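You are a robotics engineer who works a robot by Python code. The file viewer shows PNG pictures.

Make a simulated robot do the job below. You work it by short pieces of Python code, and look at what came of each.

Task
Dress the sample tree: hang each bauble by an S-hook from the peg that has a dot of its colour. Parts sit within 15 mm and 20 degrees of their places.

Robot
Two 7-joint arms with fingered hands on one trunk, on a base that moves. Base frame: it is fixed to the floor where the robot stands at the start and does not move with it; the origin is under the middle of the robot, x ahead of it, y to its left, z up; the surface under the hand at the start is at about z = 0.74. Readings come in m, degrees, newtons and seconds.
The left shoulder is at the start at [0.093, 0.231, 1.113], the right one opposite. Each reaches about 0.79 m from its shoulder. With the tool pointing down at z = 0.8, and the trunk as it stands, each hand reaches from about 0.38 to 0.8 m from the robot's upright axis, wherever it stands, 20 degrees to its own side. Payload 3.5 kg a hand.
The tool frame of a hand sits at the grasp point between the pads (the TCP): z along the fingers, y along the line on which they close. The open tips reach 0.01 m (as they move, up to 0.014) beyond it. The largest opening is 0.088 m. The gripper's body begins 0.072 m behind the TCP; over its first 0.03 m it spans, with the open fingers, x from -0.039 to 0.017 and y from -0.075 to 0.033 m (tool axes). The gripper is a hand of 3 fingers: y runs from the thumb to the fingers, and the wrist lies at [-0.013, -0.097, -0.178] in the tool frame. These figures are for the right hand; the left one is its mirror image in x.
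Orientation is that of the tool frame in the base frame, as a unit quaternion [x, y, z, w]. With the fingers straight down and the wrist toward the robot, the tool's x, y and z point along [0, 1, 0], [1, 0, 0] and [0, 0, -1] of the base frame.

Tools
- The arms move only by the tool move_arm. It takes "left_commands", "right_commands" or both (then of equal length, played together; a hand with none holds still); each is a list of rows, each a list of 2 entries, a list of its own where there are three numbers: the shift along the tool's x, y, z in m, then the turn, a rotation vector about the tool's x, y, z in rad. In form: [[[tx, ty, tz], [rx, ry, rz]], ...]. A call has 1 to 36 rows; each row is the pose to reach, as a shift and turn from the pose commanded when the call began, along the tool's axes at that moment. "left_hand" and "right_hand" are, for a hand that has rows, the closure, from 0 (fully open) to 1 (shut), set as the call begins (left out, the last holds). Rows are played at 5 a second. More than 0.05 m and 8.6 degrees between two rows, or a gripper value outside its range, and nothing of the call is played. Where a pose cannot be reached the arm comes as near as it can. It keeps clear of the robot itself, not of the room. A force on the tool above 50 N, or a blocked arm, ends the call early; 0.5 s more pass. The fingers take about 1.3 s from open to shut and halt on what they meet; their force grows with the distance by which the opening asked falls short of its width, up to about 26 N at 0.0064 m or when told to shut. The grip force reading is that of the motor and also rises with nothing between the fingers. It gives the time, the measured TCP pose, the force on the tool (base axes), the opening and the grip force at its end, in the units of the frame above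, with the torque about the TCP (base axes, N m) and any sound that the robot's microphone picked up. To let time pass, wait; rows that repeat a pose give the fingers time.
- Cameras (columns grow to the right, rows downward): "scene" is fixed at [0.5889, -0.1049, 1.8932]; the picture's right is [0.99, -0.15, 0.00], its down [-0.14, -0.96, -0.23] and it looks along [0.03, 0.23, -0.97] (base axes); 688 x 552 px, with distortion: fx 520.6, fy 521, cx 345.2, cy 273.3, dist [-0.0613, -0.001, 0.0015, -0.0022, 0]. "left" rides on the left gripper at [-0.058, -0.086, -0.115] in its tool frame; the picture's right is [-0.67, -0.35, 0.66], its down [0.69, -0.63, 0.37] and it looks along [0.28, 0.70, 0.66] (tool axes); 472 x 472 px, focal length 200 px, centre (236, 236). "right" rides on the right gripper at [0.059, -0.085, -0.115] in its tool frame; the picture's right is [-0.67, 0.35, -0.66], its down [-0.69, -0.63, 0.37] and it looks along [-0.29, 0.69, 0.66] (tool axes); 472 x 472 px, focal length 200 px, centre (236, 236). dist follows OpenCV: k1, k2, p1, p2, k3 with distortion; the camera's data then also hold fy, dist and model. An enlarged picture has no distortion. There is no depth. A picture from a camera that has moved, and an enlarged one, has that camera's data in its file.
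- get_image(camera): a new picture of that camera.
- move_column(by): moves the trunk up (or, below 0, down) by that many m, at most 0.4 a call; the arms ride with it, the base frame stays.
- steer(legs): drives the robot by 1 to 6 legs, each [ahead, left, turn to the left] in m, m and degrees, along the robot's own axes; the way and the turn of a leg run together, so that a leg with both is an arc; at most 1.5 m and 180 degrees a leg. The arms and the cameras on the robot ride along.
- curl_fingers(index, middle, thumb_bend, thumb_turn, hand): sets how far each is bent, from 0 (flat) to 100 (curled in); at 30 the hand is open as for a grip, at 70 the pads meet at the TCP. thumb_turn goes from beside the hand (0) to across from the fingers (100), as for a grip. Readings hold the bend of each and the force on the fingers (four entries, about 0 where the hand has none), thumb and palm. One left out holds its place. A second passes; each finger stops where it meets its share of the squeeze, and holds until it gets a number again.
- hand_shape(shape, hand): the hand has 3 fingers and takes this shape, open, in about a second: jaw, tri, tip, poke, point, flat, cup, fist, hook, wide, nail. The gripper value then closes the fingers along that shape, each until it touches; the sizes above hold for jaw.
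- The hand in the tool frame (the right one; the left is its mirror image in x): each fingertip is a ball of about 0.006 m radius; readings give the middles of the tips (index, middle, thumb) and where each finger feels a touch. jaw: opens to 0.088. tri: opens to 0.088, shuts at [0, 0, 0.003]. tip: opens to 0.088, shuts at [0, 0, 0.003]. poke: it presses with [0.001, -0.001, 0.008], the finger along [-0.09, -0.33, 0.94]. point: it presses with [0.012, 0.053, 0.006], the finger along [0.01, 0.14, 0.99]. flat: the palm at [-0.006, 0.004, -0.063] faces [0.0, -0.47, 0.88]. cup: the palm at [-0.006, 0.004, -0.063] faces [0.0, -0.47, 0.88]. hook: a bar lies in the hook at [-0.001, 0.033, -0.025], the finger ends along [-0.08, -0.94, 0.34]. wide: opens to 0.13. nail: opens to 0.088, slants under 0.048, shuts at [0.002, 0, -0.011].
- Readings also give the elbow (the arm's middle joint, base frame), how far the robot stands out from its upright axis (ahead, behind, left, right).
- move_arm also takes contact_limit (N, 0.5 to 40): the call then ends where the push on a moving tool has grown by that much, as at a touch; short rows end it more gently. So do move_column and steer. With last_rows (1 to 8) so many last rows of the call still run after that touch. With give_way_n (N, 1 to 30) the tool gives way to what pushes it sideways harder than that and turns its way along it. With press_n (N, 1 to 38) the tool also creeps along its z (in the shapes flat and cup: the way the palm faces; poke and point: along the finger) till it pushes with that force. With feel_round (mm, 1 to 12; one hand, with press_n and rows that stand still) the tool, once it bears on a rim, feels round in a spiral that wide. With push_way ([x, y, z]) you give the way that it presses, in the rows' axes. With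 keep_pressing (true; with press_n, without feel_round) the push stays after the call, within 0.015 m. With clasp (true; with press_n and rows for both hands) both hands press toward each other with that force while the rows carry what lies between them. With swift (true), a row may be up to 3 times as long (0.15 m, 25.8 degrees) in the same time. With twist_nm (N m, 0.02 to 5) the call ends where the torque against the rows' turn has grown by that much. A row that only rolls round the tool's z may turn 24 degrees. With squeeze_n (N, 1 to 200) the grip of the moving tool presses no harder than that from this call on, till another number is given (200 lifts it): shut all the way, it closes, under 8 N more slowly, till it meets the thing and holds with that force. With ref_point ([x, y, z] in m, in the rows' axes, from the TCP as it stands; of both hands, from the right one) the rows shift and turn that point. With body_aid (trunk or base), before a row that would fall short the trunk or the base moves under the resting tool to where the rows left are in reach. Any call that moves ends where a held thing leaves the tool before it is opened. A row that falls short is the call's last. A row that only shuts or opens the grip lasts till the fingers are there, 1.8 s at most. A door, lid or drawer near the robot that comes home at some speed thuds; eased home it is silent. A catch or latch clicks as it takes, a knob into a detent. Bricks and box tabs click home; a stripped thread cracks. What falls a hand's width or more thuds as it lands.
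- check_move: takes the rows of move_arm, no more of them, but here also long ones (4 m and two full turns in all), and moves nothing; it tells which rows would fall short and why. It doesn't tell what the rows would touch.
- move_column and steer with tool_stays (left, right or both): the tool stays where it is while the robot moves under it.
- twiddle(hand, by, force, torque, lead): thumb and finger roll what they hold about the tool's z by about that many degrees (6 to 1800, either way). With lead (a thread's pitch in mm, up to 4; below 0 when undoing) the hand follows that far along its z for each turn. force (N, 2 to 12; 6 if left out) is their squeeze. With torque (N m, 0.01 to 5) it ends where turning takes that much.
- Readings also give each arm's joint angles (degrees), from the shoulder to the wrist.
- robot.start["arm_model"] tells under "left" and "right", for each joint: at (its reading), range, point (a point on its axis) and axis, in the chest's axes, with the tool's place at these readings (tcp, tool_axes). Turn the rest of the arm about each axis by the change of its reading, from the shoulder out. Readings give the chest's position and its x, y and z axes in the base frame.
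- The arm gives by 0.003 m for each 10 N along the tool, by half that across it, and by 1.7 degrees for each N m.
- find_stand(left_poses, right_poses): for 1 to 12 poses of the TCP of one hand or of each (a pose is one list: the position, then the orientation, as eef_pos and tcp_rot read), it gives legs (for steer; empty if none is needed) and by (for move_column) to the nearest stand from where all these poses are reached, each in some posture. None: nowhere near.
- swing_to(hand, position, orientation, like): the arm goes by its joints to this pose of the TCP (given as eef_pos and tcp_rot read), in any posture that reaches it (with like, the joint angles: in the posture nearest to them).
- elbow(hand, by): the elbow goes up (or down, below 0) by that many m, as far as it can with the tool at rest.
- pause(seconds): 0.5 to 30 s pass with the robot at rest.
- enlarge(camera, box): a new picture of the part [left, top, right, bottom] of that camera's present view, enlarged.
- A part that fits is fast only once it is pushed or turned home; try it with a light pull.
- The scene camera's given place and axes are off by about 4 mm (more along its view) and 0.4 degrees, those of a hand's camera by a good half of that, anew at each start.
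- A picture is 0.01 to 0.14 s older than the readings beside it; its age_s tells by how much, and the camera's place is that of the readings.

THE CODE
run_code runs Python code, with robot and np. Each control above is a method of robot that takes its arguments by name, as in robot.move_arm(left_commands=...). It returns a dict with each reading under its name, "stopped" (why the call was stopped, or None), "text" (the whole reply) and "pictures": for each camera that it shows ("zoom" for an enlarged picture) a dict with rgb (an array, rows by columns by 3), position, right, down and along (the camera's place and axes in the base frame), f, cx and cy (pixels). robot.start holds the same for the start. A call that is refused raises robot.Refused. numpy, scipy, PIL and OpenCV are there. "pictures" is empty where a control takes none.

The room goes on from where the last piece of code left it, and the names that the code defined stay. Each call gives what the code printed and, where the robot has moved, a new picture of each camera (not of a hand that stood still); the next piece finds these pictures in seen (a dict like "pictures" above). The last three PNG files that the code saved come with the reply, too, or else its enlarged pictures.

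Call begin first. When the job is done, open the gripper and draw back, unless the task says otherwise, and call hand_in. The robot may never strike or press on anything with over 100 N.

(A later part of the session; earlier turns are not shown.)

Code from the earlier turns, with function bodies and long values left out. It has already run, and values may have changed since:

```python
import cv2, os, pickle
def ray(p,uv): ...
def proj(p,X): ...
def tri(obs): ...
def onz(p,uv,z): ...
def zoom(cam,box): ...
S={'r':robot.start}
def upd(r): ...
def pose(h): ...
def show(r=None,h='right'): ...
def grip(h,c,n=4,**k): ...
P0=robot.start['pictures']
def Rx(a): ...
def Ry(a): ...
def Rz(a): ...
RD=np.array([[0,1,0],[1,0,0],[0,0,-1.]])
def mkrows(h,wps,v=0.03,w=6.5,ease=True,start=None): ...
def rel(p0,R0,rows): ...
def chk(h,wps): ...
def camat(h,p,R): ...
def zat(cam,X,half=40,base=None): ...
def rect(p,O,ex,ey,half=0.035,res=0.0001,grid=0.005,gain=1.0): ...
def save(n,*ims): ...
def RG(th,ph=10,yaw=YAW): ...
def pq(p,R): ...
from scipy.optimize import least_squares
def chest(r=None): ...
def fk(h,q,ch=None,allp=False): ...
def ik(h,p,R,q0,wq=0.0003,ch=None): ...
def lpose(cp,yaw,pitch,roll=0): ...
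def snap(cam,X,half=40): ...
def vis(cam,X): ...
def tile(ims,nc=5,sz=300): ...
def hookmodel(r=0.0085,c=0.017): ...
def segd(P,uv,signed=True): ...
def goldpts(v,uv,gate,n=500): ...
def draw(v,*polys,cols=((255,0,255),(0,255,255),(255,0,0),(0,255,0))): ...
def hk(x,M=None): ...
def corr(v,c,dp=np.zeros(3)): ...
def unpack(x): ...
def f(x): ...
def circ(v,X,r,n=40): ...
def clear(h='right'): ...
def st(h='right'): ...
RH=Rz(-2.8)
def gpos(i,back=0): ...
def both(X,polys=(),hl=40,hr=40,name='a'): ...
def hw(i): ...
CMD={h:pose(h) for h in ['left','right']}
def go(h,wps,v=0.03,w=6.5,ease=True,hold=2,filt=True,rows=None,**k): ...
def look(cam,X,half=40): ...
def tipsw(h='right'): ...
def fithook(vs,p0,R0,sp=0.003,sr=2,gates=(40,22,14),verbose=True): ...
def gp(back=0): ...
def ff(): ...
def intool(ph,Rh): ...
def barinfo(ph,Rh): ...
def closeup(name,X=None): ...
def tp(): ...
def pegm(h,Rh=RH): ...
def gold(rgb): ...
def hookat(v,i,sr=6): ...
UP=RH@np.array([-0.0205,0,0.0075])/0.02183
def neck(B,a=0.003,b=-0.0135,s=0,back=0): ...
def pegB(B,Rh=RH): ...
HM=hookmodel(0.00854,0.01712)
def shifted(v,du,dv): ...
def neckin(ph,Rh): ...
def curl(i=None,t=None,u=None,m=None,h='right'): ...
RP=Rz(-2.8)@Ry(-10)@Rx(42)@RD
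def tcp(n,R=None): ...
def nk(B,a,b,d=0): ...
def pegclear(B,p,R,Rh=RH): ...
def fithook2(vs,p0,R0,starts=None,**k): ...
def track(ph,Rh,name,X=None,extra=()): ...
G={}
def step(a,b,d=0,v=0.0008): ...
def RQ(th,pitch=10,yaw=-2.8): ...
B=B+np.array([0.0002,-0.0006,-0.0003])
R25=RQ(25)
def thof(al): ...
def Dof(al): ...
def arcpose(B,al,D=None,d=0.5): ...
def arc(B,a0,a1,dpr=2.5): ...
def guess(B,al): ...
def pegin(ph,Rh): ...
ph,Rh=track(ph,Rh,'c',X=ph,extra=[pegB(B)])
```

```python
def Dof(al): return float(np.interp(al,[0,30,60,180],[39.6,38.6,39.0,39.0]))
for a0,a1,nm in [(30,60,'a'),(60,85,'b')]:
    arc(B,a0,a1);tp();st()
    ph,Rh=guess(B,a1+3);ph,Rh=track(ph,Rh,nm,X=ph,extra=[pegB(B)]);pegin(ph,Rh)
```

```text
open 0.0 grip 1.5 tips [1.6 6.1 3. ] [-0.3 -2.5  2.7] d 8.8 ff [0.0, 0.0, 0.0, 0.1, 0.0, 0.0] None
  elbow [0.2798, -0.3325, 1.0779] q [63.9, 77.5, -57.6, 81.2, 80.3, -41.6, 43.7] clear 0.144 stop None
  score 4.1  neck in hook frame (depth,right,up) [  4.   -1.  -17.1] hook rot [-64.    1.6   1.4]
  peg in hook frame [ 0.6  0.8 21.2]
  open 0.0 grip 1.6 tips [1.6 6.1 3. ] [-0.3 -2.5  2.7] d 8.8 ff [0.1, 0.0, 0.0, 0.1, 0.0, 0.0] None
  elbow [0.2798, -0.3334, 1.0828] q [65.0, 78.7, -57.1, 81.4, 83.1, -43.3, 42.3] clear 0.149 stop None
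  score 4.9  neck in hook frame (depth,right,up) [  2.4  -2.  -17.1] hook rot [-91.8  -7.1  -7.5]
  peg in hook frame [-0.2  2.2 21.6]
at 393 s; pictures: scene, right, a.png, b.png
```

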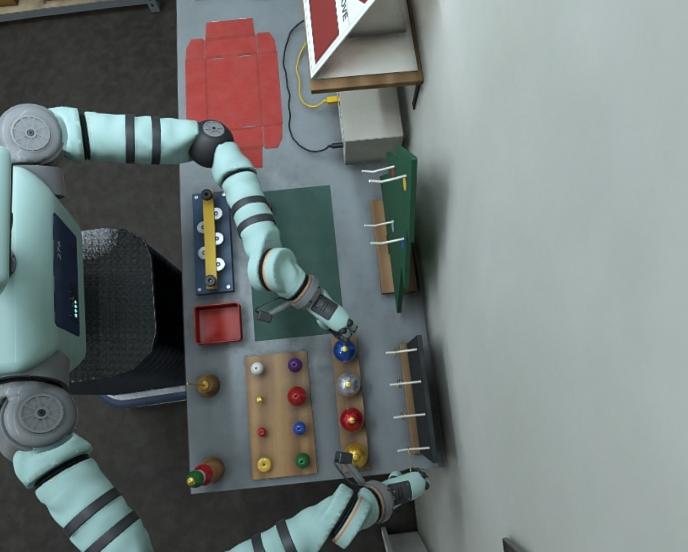

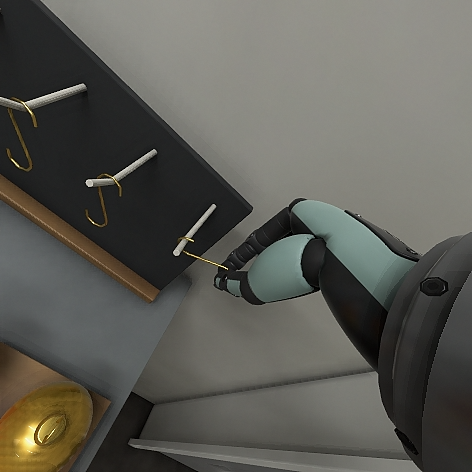

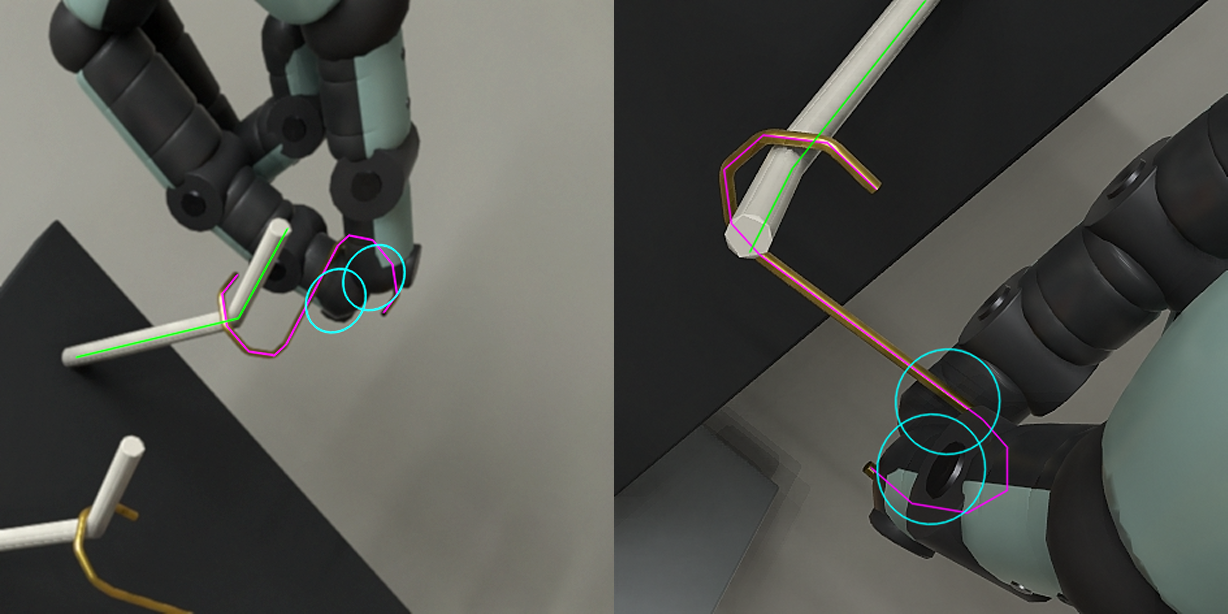

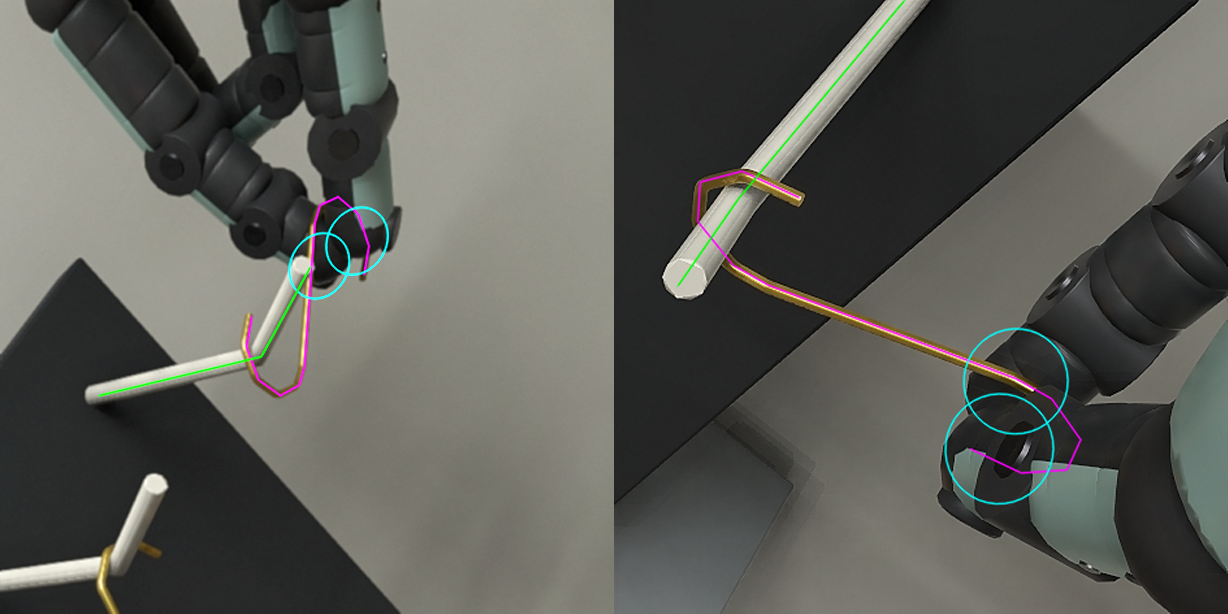

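```python
def Dof(al): return float(np.interp(al,[0,30,60,90,120,180],[39.6,38.6,39.0,38.8,37.5,35]))
for a0,a1,nm in [(85,115,'a'),(115,145,'b'),(145,178,'c')]:
    arc(B,a0,a1);tp();st()
    ph,Rh=guess(B,a1+5);ph,Rh=track(ph,Rh,nm,X=ph,extra=[pegB(B)]);pegin(ph,Rh)
```

```text
open 0.0 grip 2.1 tips [1.6 6.1 3. ] [-0.3 -2.5  2.7] d 8.8 ff [0.0, 0.1, 0.0, 0.0, 0.0, 0.0] None
  elbow [0.2793, -0.3351, 1.094] q [66.8, 79.6, -56.5, 82.7, 84.5, -46.2, 43.5] clear 0.155 stop None
  score 5.5  neck in hook frame (depth,right,up) [  1.2  -1.6 -16.5] hook rot [-123.5  -15.4   -8.9]
  peg in hook frame [-0.7  4.2 21.2]
  open 0.0 grip 1.7 tips [1.6 6.1 3. ] [-0.3 -2.5  2.7] d 8.8 ff [0.0, 0.0, 0.0, 0.0, 0.0, 0.0] None
  elbow [0.2809, -0.335, 1.0981] q [68.5, 79.5, -56.3, 84.3, 84.0, -49.0, 46.6] clear 0.157 stop None
  score 4.5  neck in hook frame (depth,right,up) [  1.6   1.1 -15.4] hook rot [-146.4  -12.9   -4.4]
  peg in hook frame [-1.4  2.2 21.8]
  open 0.0 grip 1.8 tips [1.8 4.  2.5] [-0.3 -2.5  2.7] d 6.8 ff [0.0, 0.0, 0.0, 0.0, 0.0, 0.1] None
  elbow [0.2863, -0.333, 1.0973] q [69.8, 78.6, -56.4, 86.7, 81.6, -51.6, 51.5] clear 0.156 stop None
  score 4.3  neck in hook frame (depth,right,up) [  2.7   2.1 -14.1] hook rot [-170.1   -1.1    0.2]
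  peg in hook frame [ 0.9 -3.1 21.6]
at 402 s; pictures: scene, right, a.png, b.png, c.png
```

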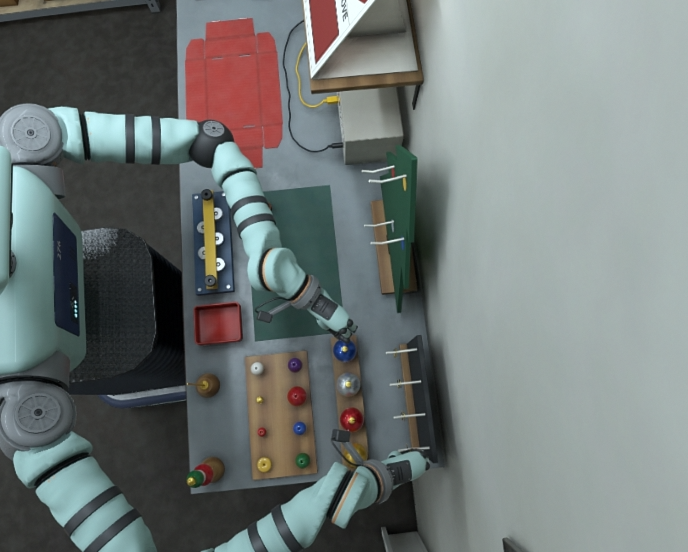

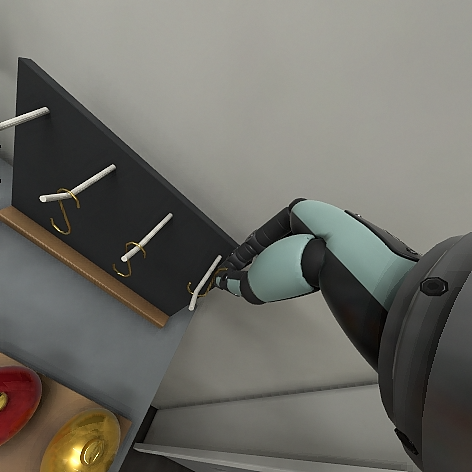

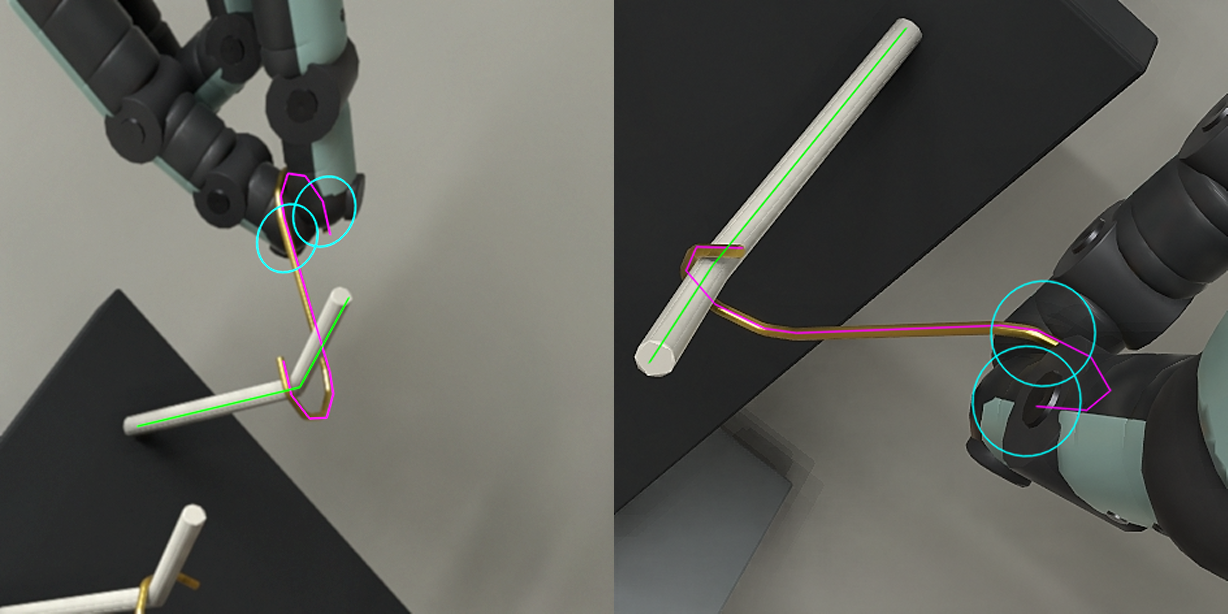

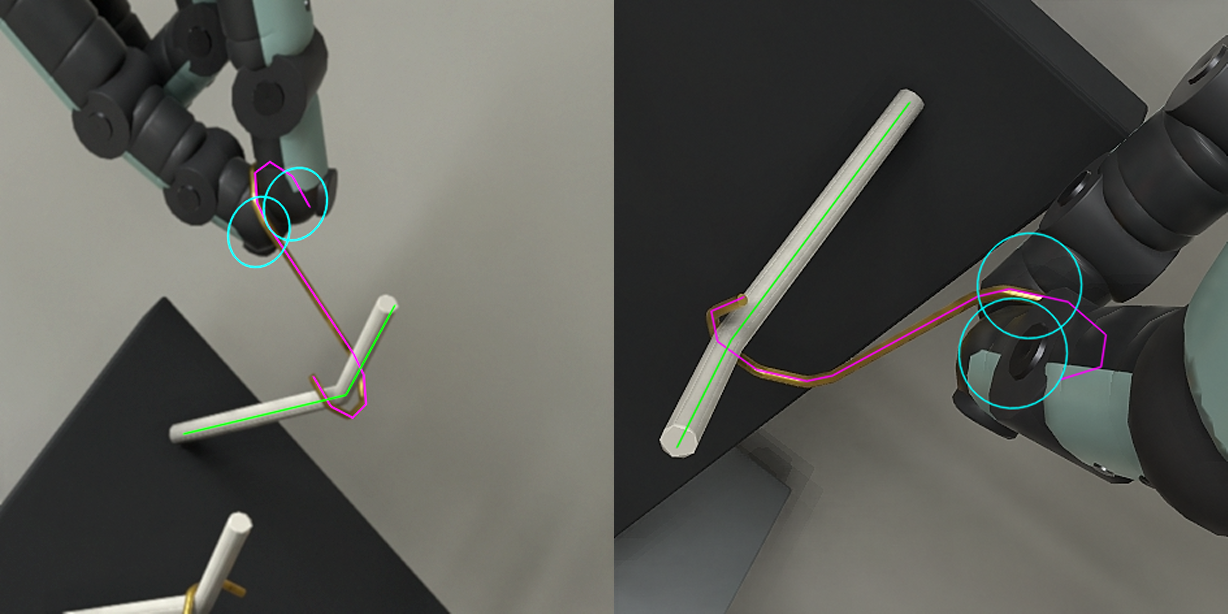

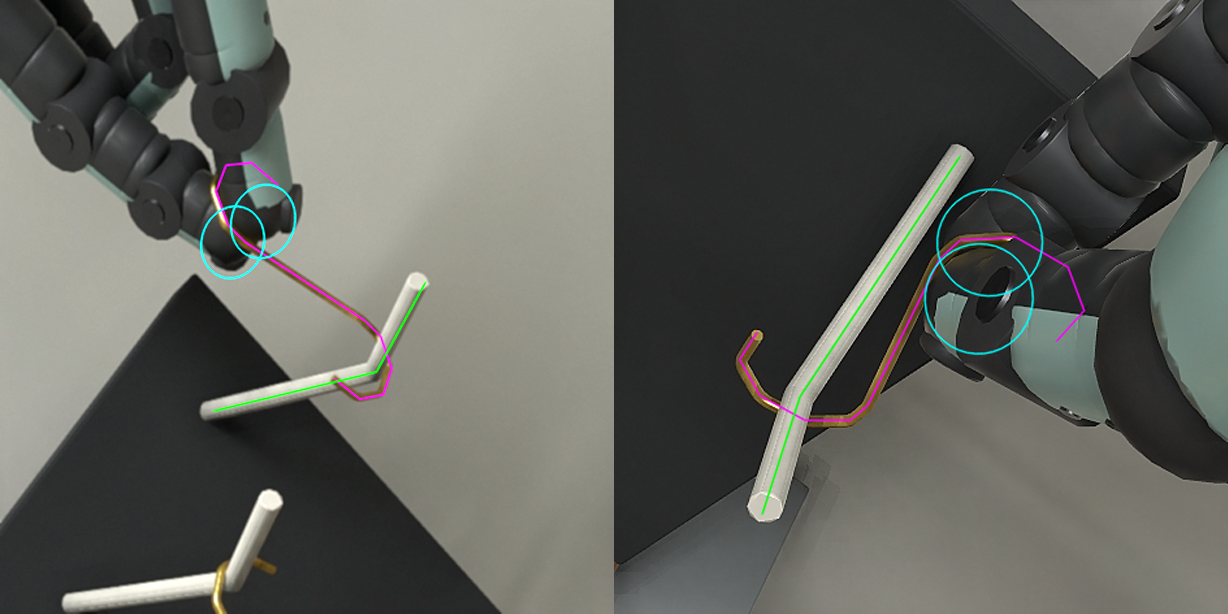

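```python
R5=RQ(5)
Rh=Rh@Rx(180)   # the S is symmetric: relabel so that its top curl is up
go('right',[(tcp(nk(B,-1,31,0.5),R5),R5)],v=0.001,filt=False);tp()
ph,Rh=track(ph-[0,0,0.004],Rh,'a',X=ph,extra=[pegB(B)]);pegin(ph,Rh)
```

```text
open 0.0 grip 1.6 tips [1.8 4.  2.5] [-0.3 -2.5  2.7] d 6.8 ff [0.0, 0.0, 0.0, 0.0, 0.1, 0.0] None
  score 4.7  neck in hook frame (depth,right,up) [ 3.  -1.5 13.5] hook rot [10.8  0.2  4.6]
  peg in hook frame [  0.9   5.5 -17.8]
at 404 s; pictures: scene, right, a.png
```

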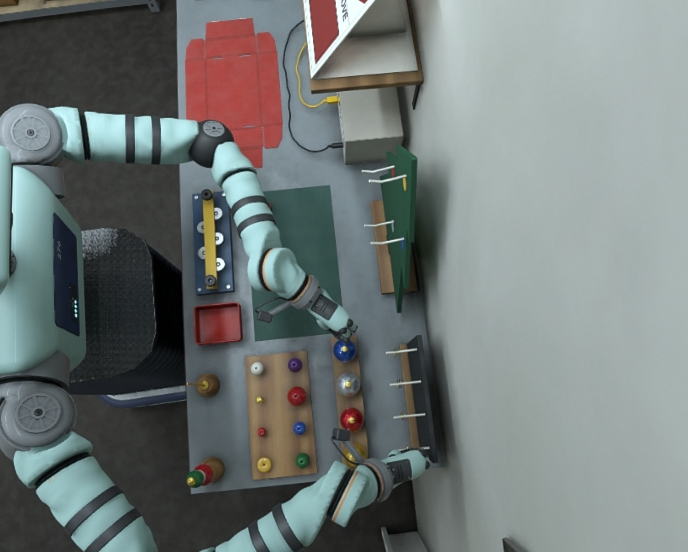

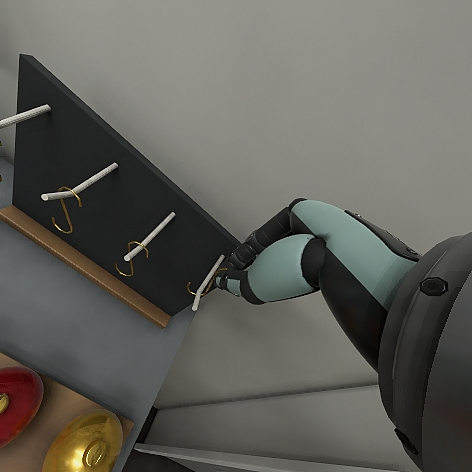

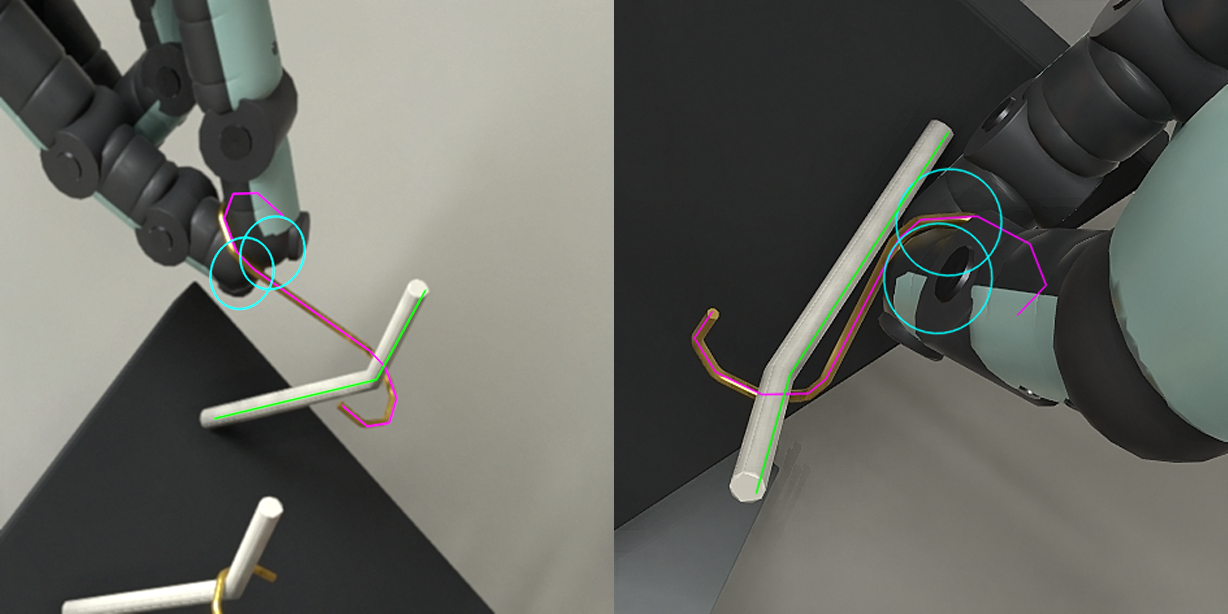

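```python
n0=nk(B,3.5,31,0.5)
go('right',[(tcp(n0,R5),R5)],v=0.001,filt=False)
go('right',[(tcp(n0+UP*0.014,R5),R5)],v=0.0015,filt=False);tp()
ph,Rh=track(ph+UP*0.014+[0,-0.004,0],Rh,'a',X=ph+UP*0.014,extra=[pegB(B)])
print('peg here',((Rh.T@(B+UP*0.016-ph))*[1000,-1000,1000]).round(1))
go('right',[(tcp(n0+UP*0.036,R5),R5)],v=0.002,filt=False);tp()
ph,Rh=track(ph+UP*0.022,Rh,'b',X=ph+UP*0.022,extra=[pegB(B)])
HT=intool(ph,Rh)
```

```text
open 0.0 grip 1.3 tips [1.8 4.  2.5] [-0.3 -2.5  2.7] d 6.8 ff [0.1, 0.0, 0.0, 0.1, 0.0, 0.0] None
  score 4.2  neck in hook frame (depth,right,up) [ 2.6 -1.8 14.4] hook rot [10.4 -0.1  4.1]
peg here [ -1.1   0.3 -17.1]
  open 0.0 grip 1.3 tips [1.8 4.  2.5] [-0.3 -2.5  2.7] d 6.8 ff [0.0, 0.0, 0.0, 0.0, 0.0, 0.0] None
  score 4.6  neck in hook frame (depth,right,up) [ 2.6 -1.7 13.9] hook rot [10.6  0.2  5.1]
at 413 s; pictures: scene, right, a.png, b.png
```

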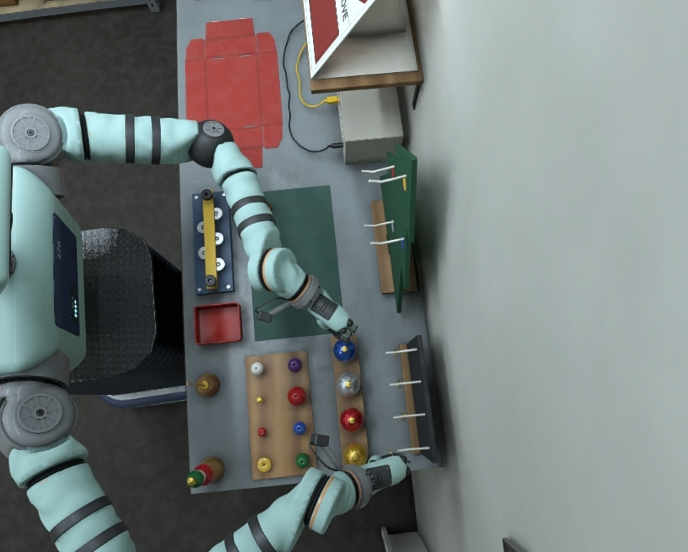

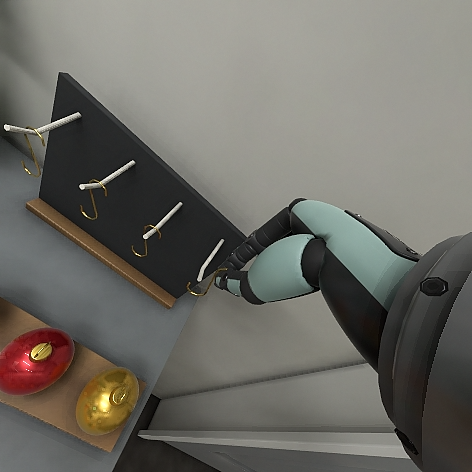

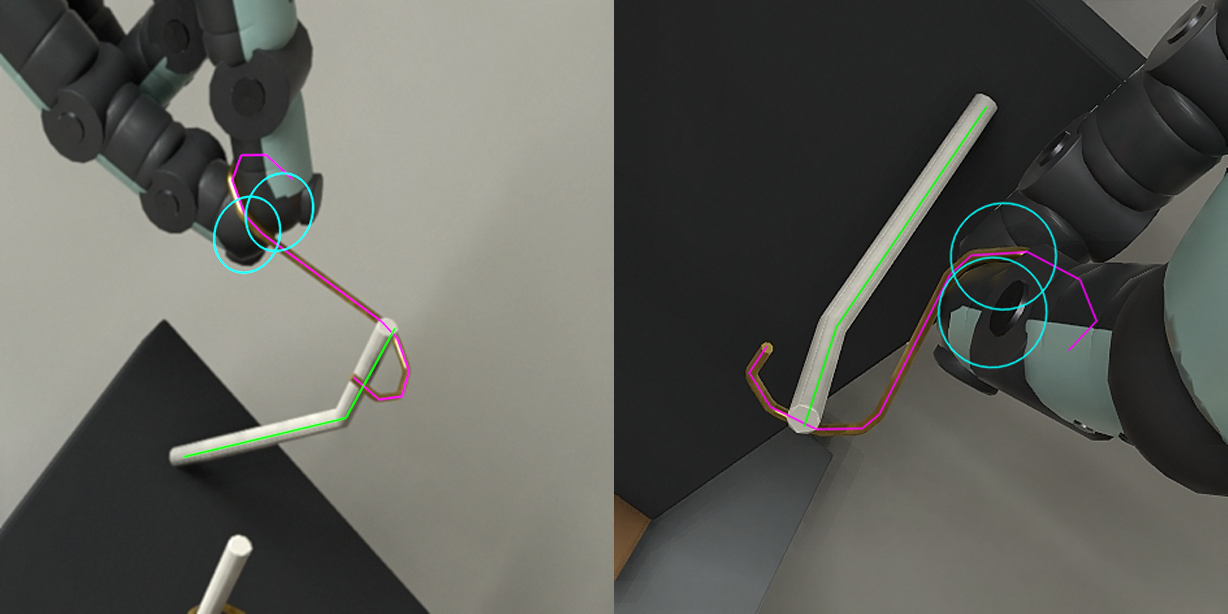

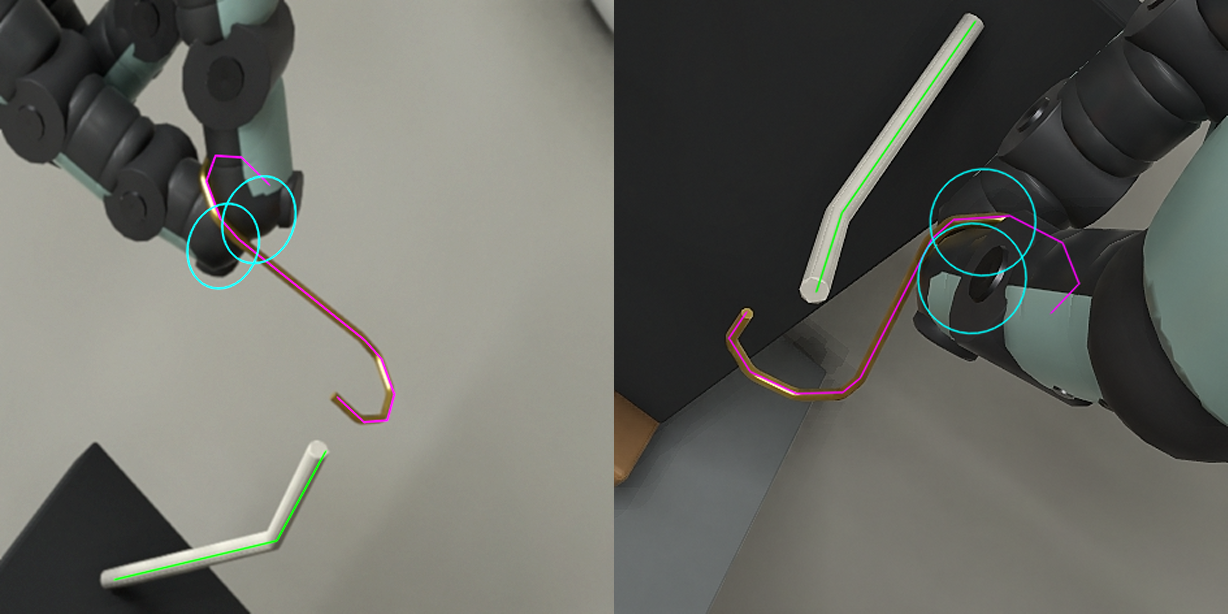

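```python
print('box top front right',tri([(P0['scene'],(344,143)),(P0['right'],(47,60)),(P0['left'],(244,282))]))
print('box bottom front right',onz(P0['scene'],(345,164),0.74),onz(P0['scene'],(338,92),0.74))
a=zoom('scene',[270,0,450,180])['rgb']
b=cv2.resize(P0['left']['rgb'][260:460,50:300],None,fx=2.75,fy=2.75,interpolation=cv2.INTER_CUBIC)
save('a',a,b)
print('shelf corner',tri([(P0['scene'],(311,80)),(P0['left'],(203,343))]))
print(S['r']['chest position'],fk('right',S['r']['right_joint angles'],allp=True)[2][1])
```

```text
box top front right (array([0.6728, 0.327 , 1.0058]), array([29.7123, 37.042 , 21.652 ]))
box bottom front right [0.6676 0.4337 0.74  ] [0.6791 0.6309 0.74  ]
shelf corner (array([0.6094, 0.4483, 1.0726]), array([1.7036, 1.7036]))
[0.0656, 0.1563, 1.0949] [ 0.1214 -0.0806  1.0951]
at 413 s; pictures: a.png
```

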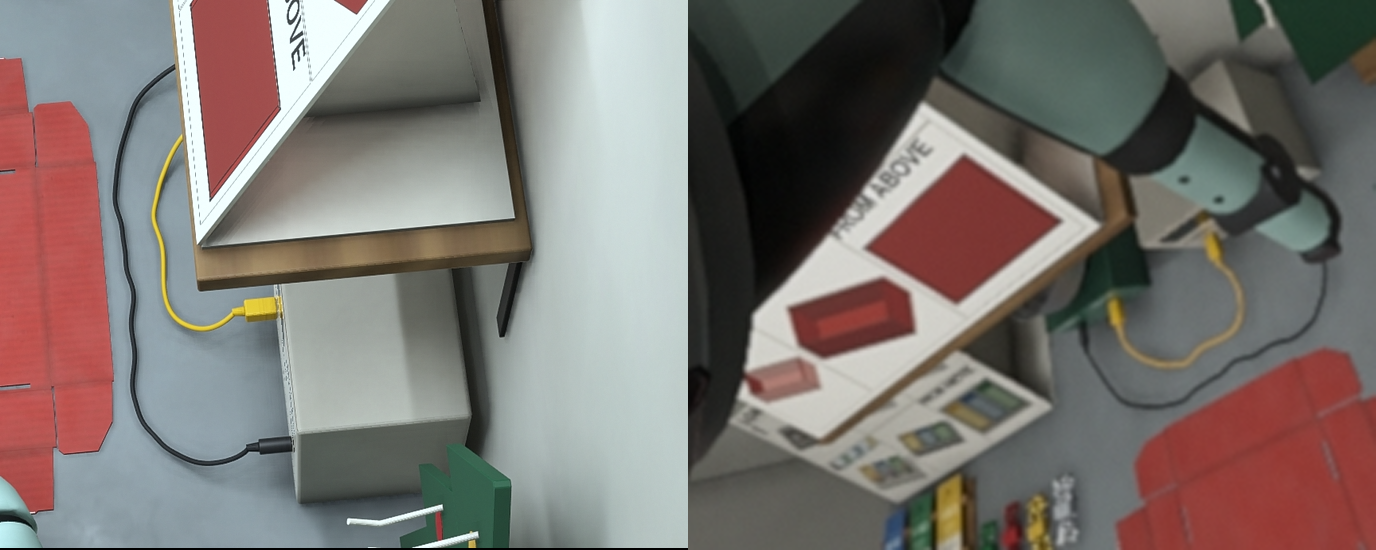

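```python
TB={'yellow':np.array([0.697,0.2128,1.127]),'red':np.array([0.7005,0.2825,1.012]),'blue':np.array([0.6935,0.1452,1.012]),'silver':np.array([0.697,0.2143,0.904])}
L=lpose([0.47,0.35,1.0],-25,25);print(L[0],proj(camat('left',*L),list(TB.values())))
L1=lpose([0.44,0.18,1.02],-35,25)
print(chk('left',[L1,L]))
go('left',[L1,L],v=0.02);st('left')
B=TB['silver'].copy()
print(chk('right',[(np.array([0.62,-0.15,0.97]),R5),(np.array([0.62,0.214,0.97]),R5),(tcp(nk(B,3.5,31),R5),R5),(tcp(nk(B,39,0),RQ(-8)),RQ(-8)),(tcp(nk(B,0,-40),RQ(15)),RQ(15))]))
go('right',[(np.array([0.62,-0.17,0.97]),R5)],v=0.008);st()
go('right',[(np.array([0.62,0.0,0.97]),R5)],v=0.014);st();tp()
def held(name,extra=()):
    p,R=CMD['right'];return track(p+R@HT[0],R@HT[1],name,X=p+R@HT[0],extra=extra)
v=look('right',CMD['right'][0]+[0,0,-0.015],40);save('a',v['rgb'])
```

```text
[0.6092 0.3491 0.9321] [[147.3015  23.8687]
 [197.8655 163.3542]
 [270.8661  73.3296]
 [296.5527 181.9046]]
every row is in reach
left fingertips at the last pose, as now bent (base frame): [[0.581, 0.356, 0.973], [0.586, 0.368, 0.972], [0.605, 0.332, 0.952]]
  elbow [0.2749, 0.6513, 1.0461] q [55.0, 72.9, -43.0, 119.8, 51.8, -49.9, 63.0] clear 0.455 stop None
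every row is in reach
right fingertips at the last pose, as now bent (base frame): [[0.703, 0.215, 0.864], [0.688, 0.195, 0.903], [0.696, 0.213, 0.863]]
  elbow [0.2489, -0.3498, 1.1348] q [72.3, 89.0, -55.7, 109.8, 79.9, -61.2, 71.7] clear 0.187 stop None
  elbow [0.3521, -0.276, 1.1054] q [84.3, 64.5, -60.5, 113.7, 75.2, -89.2, 102.1] clear 0.154 stop None
  open 0.0 grip 1.6 tips [1.8 4.  2.5] [-0.3 -2.5  2.7] d 6.8 ff [0.0, 0.1, 0.0, 0.0, 0.1, 0.0] None
at 428 s; pictures: scene, right, left, a.png
```

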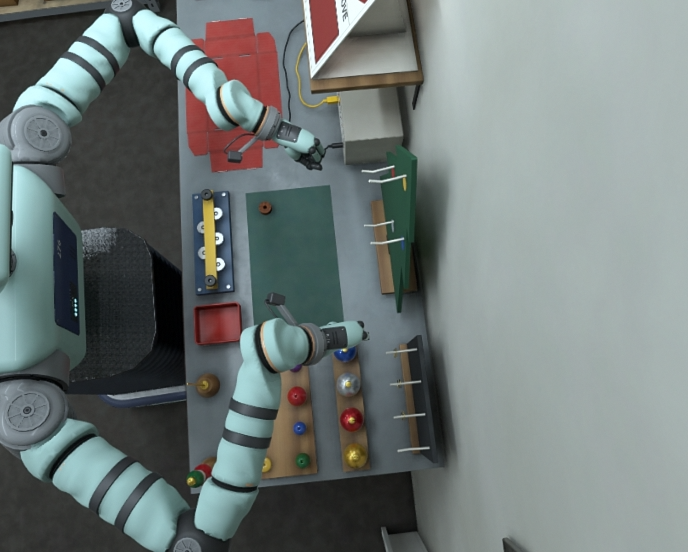

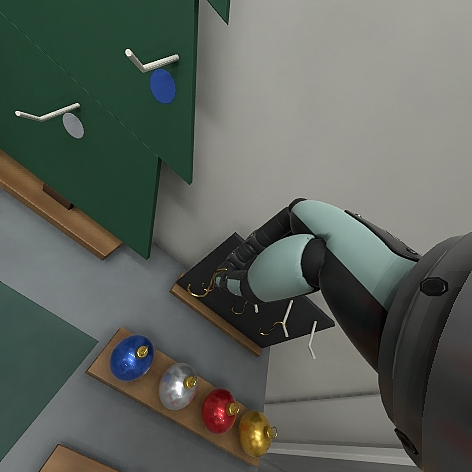

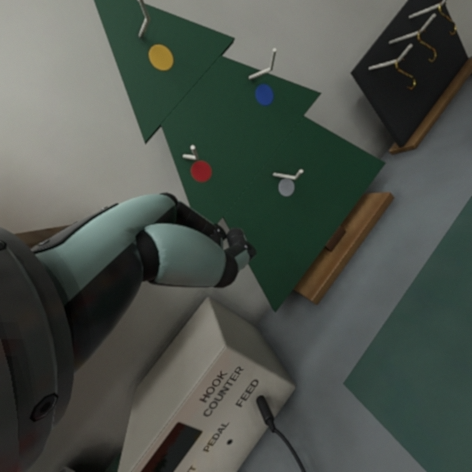

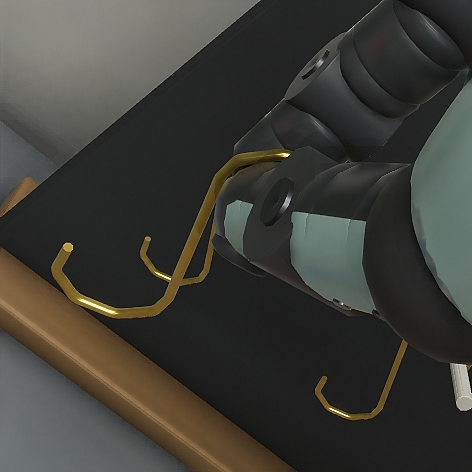

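```python
go('right',[(tcp(nk(B,3.5,45,-55),R5),R5)],v=0.012);st();tp()
for k in range(4):
    for h in ['left','right']:
        p,R=CMD[h];go(h,[(p+[0,0,0.003*(-1)**k],R)],v=0.0015)
vl=look('left',B+[0.005,0,0.005],40);vr=look('right',B+[0.005,0,0.005],45)
save('a',*[cv2.resize(draw(v,pegB(B)),None,fx=1.5,fy=1.5,interpolation=cv2.INTER_CUBIC) for v in (vl,vr)])
```

```text
elbow [0.4259, -0.0864, 1.0953] q [96.1, 26.8, -67.9, 86.3, 71.1, -99.3, 114.4] clear 0.162 stop None
  open 0.0 grip 1.4 tips [1.8 4.  2.5] [-0.3 -2.5  2.7] d 6.8 ff [0.1, 0.0, 0.0, 0.0, 0.0, 0.0] None
at 446 s; pictures: scene, right, a.png
```

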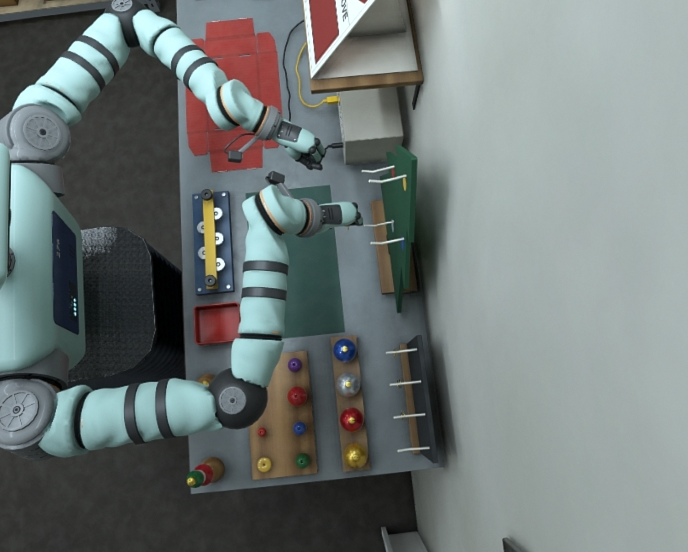

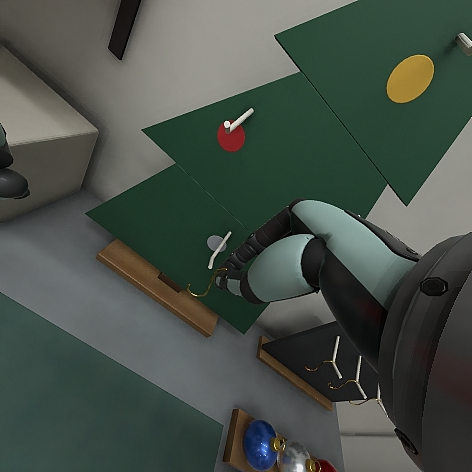

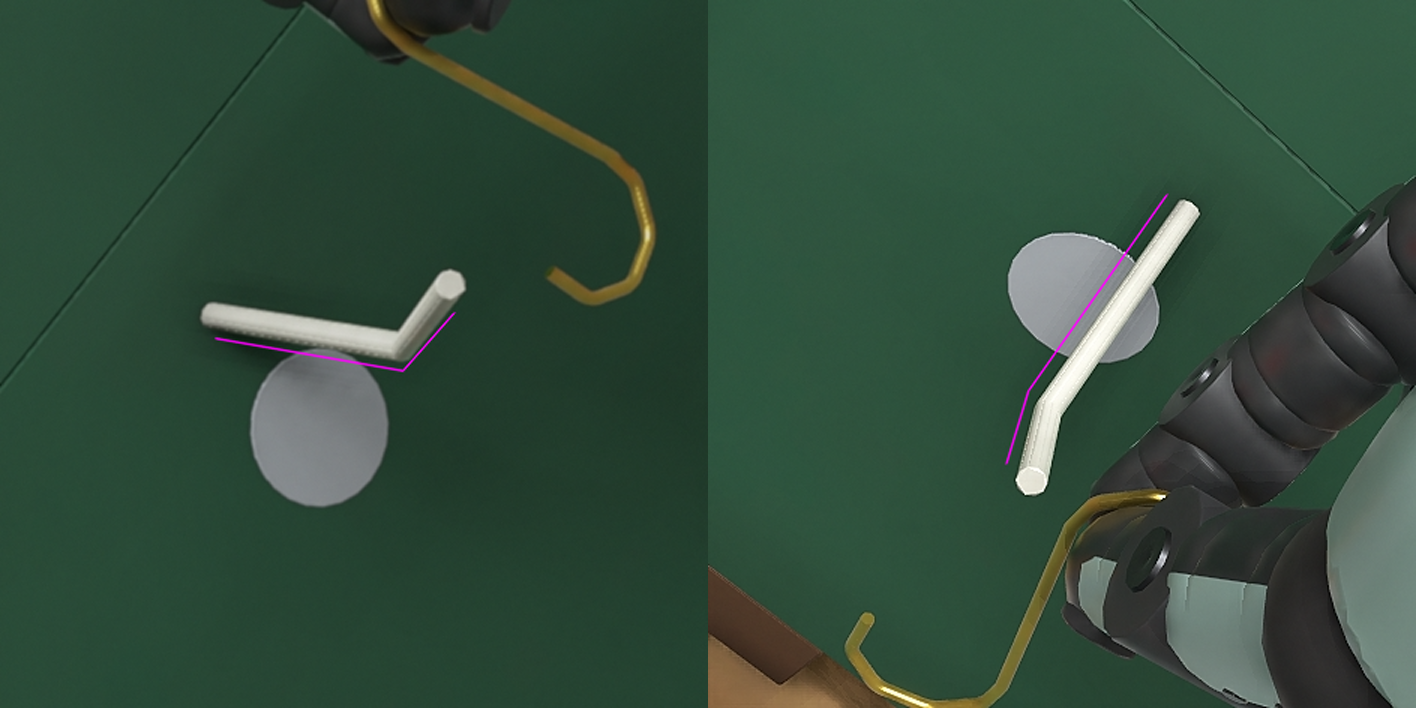

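```python
def white(rgb):
    f=cv2.GaussianBlur(rgb.astype(np.float32),(0,0),0.8);R,G,B_=f[...,0],f[...,1],f[...,2]
    return (R>95)&(R>G*0.9)&(R>=B_*1.0)&(B_>R*0.78)
def fitpeg(vs,B0,gates=(45,25,18),sp=0.004,Rh=RH):
    x=np.zeros(3)
    for g in gates:
        Ps=[]
        for v in vs:
            ys,xs=np.nonzero(white(v['rgb']));P=np.stack([xs,ys],1).astype(float)
            P=P[segd(P,proj(v,pegB(B0+x,Rh)),False)<g];Ps.append(P[np.random.RandomState(0).permutation(len(P))[:600]])
        s=least_squares(lambda x:np.concatenate([segd(P,proj(v,pegB(B0+x,Rh)))/6 for v,P in zip(vs,Ps)]+[x/sp]),x,x_scale=0.001);x=s.x
    print('  peg d',(x*1000).round(1),[len(P) for P in Ps]);return B0+x
def regleft(vl,X,gates=(45,25,14)):
    x=np.zeros(2)
    for g in gates:
        P=goldpts(vl,proj(vl,X)+x,g,500)
        x=least_squares(lambda x:segd(P,proj(vl,X)+x),x,loss='soft_l1',f_scale=5).x
    return x
p,R=CMD['right'];ph,Rh=p+R@HT[0],R@HT[1]
vh=look('left',ph,40);LS=list(regleft(vh,HM@Rh.T+ph));print(LS)
ph,Rh=track(ph,Rh,'b',X=ph)
B=fitpeg([shifted(vl,*LS),vr],B);print(B)
save('a',*[cv2.resize(draw(v,pegB(B),HM@Rh.T+ph),None,fx=1.3,fy=1.3,interpolation=cv2.INTER_CUBIC) for v in (shifted(vl,*LS),vr)])
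```

```text
[np.float64(-4.797036998105141), np.float64(6.9120492663722946)]
  score 5.5  neck in hook frame (depth,right,up) [ 2.7 -1.2 14.4] hook rot [8.4 0.6 7.5]
  peg d [-3.7 -2.5  4.3] [600, 600]
[0.6933 0.2118 0.9083]
at 446 s; pictures: b.png, a.png
```

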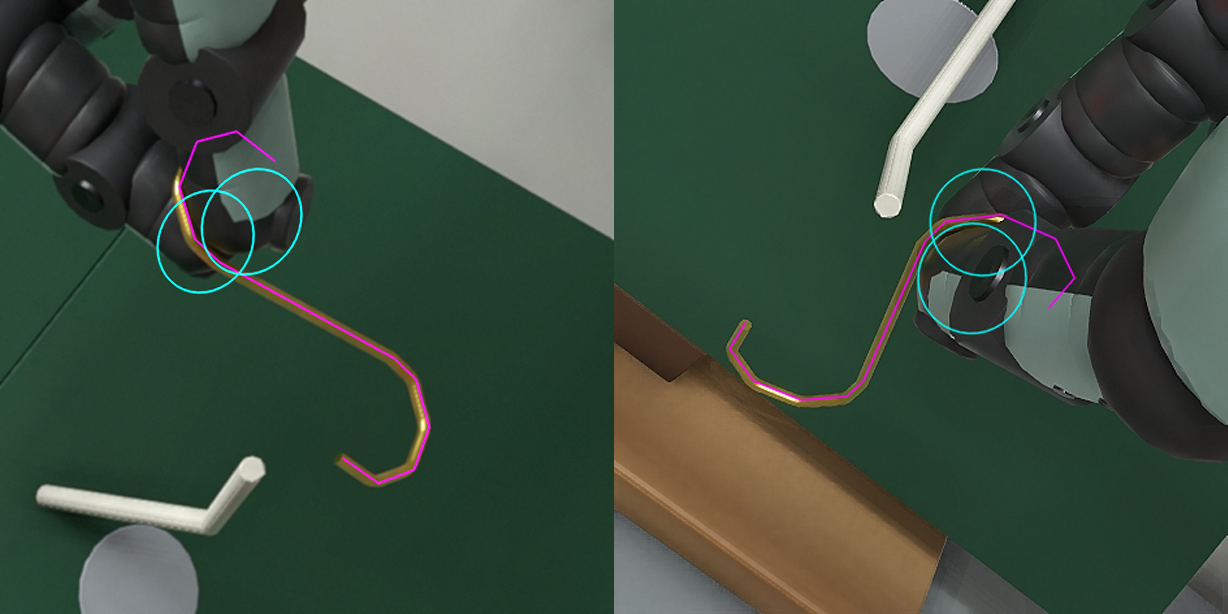

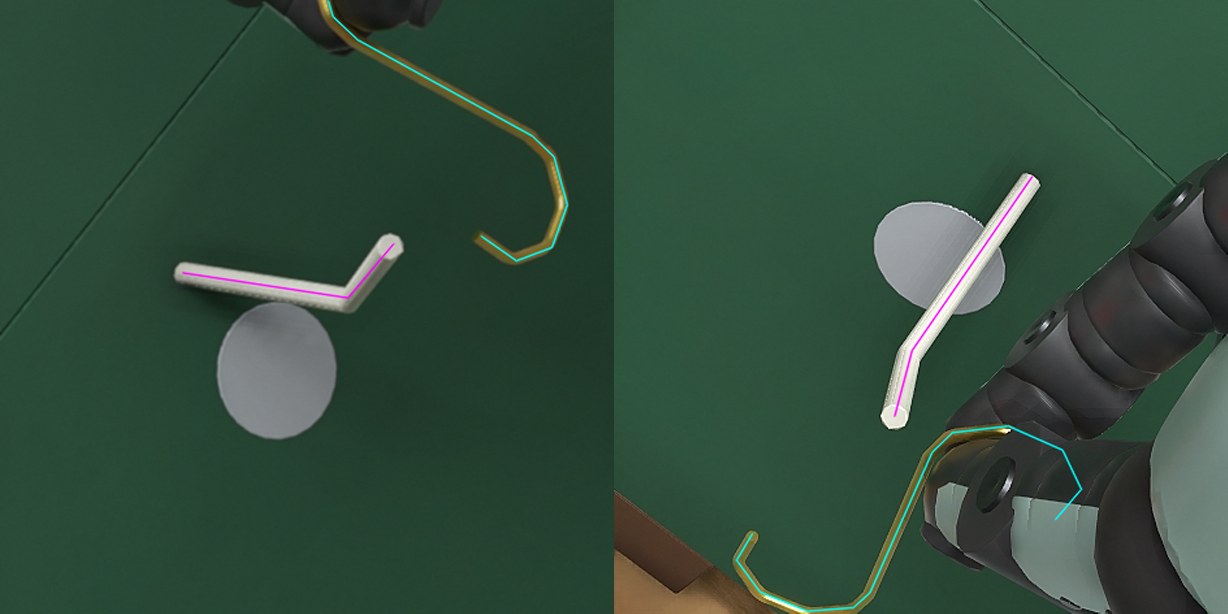

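```python
HT=intool(ph,Rh)
def curlto(X,R=None):
    R=R5 if R is None else R
    c=HT[0]+HT[1]@[0,0,-0.0171];return X-R@c,R
def remeasure(name,fit=True):
    global ph,Rh,B,HT
    ph,Rh=held(name,extra=[pegB(B)]);HT=intool(ph,Rh)
    if fit: B=fitpeg([G['vl'],G['vr']],B,gates=(25,18),sp=0.002)
    c=ph+Rh@[0,0,-0.0171];s_=(c-B)@UP;e=RH.T@(c-B-UP*s_);print('  curl centre: along',round(s_*1000,1),'right',round(-e[1]*1000,1),'up',round(e[2]*1000,1))
go('right',[curlto(B+UP*0.029)],v=0.002,filt=False);remeasure('a')
go('right',[curlto(B+UP*0.014)],v=0.0015,filt=False);remeasure('b')
```

```text
score 5.6  neck in hook frame (depth,right,up) [ 3.9 -1.1 14.1] hook rot [ 7.4 -0.3  7.3]
  peg d [-0.2  0.5  0.4] [600, 600]
  curl centre: along 29.4 right 1.1 up -0.3
  score 5.0  neck in hook frame (depth,right,up) [ 3.9 -0.8 13.8] hook rot [ 7.9 -0.2  8.5]
  peg d [-0.4  0.3  0.3] [600, 600]
  curl centre: along 13.7 right -0.2 up 0.2
at 455 s; pictures: scene, right, a.png, b.png
```

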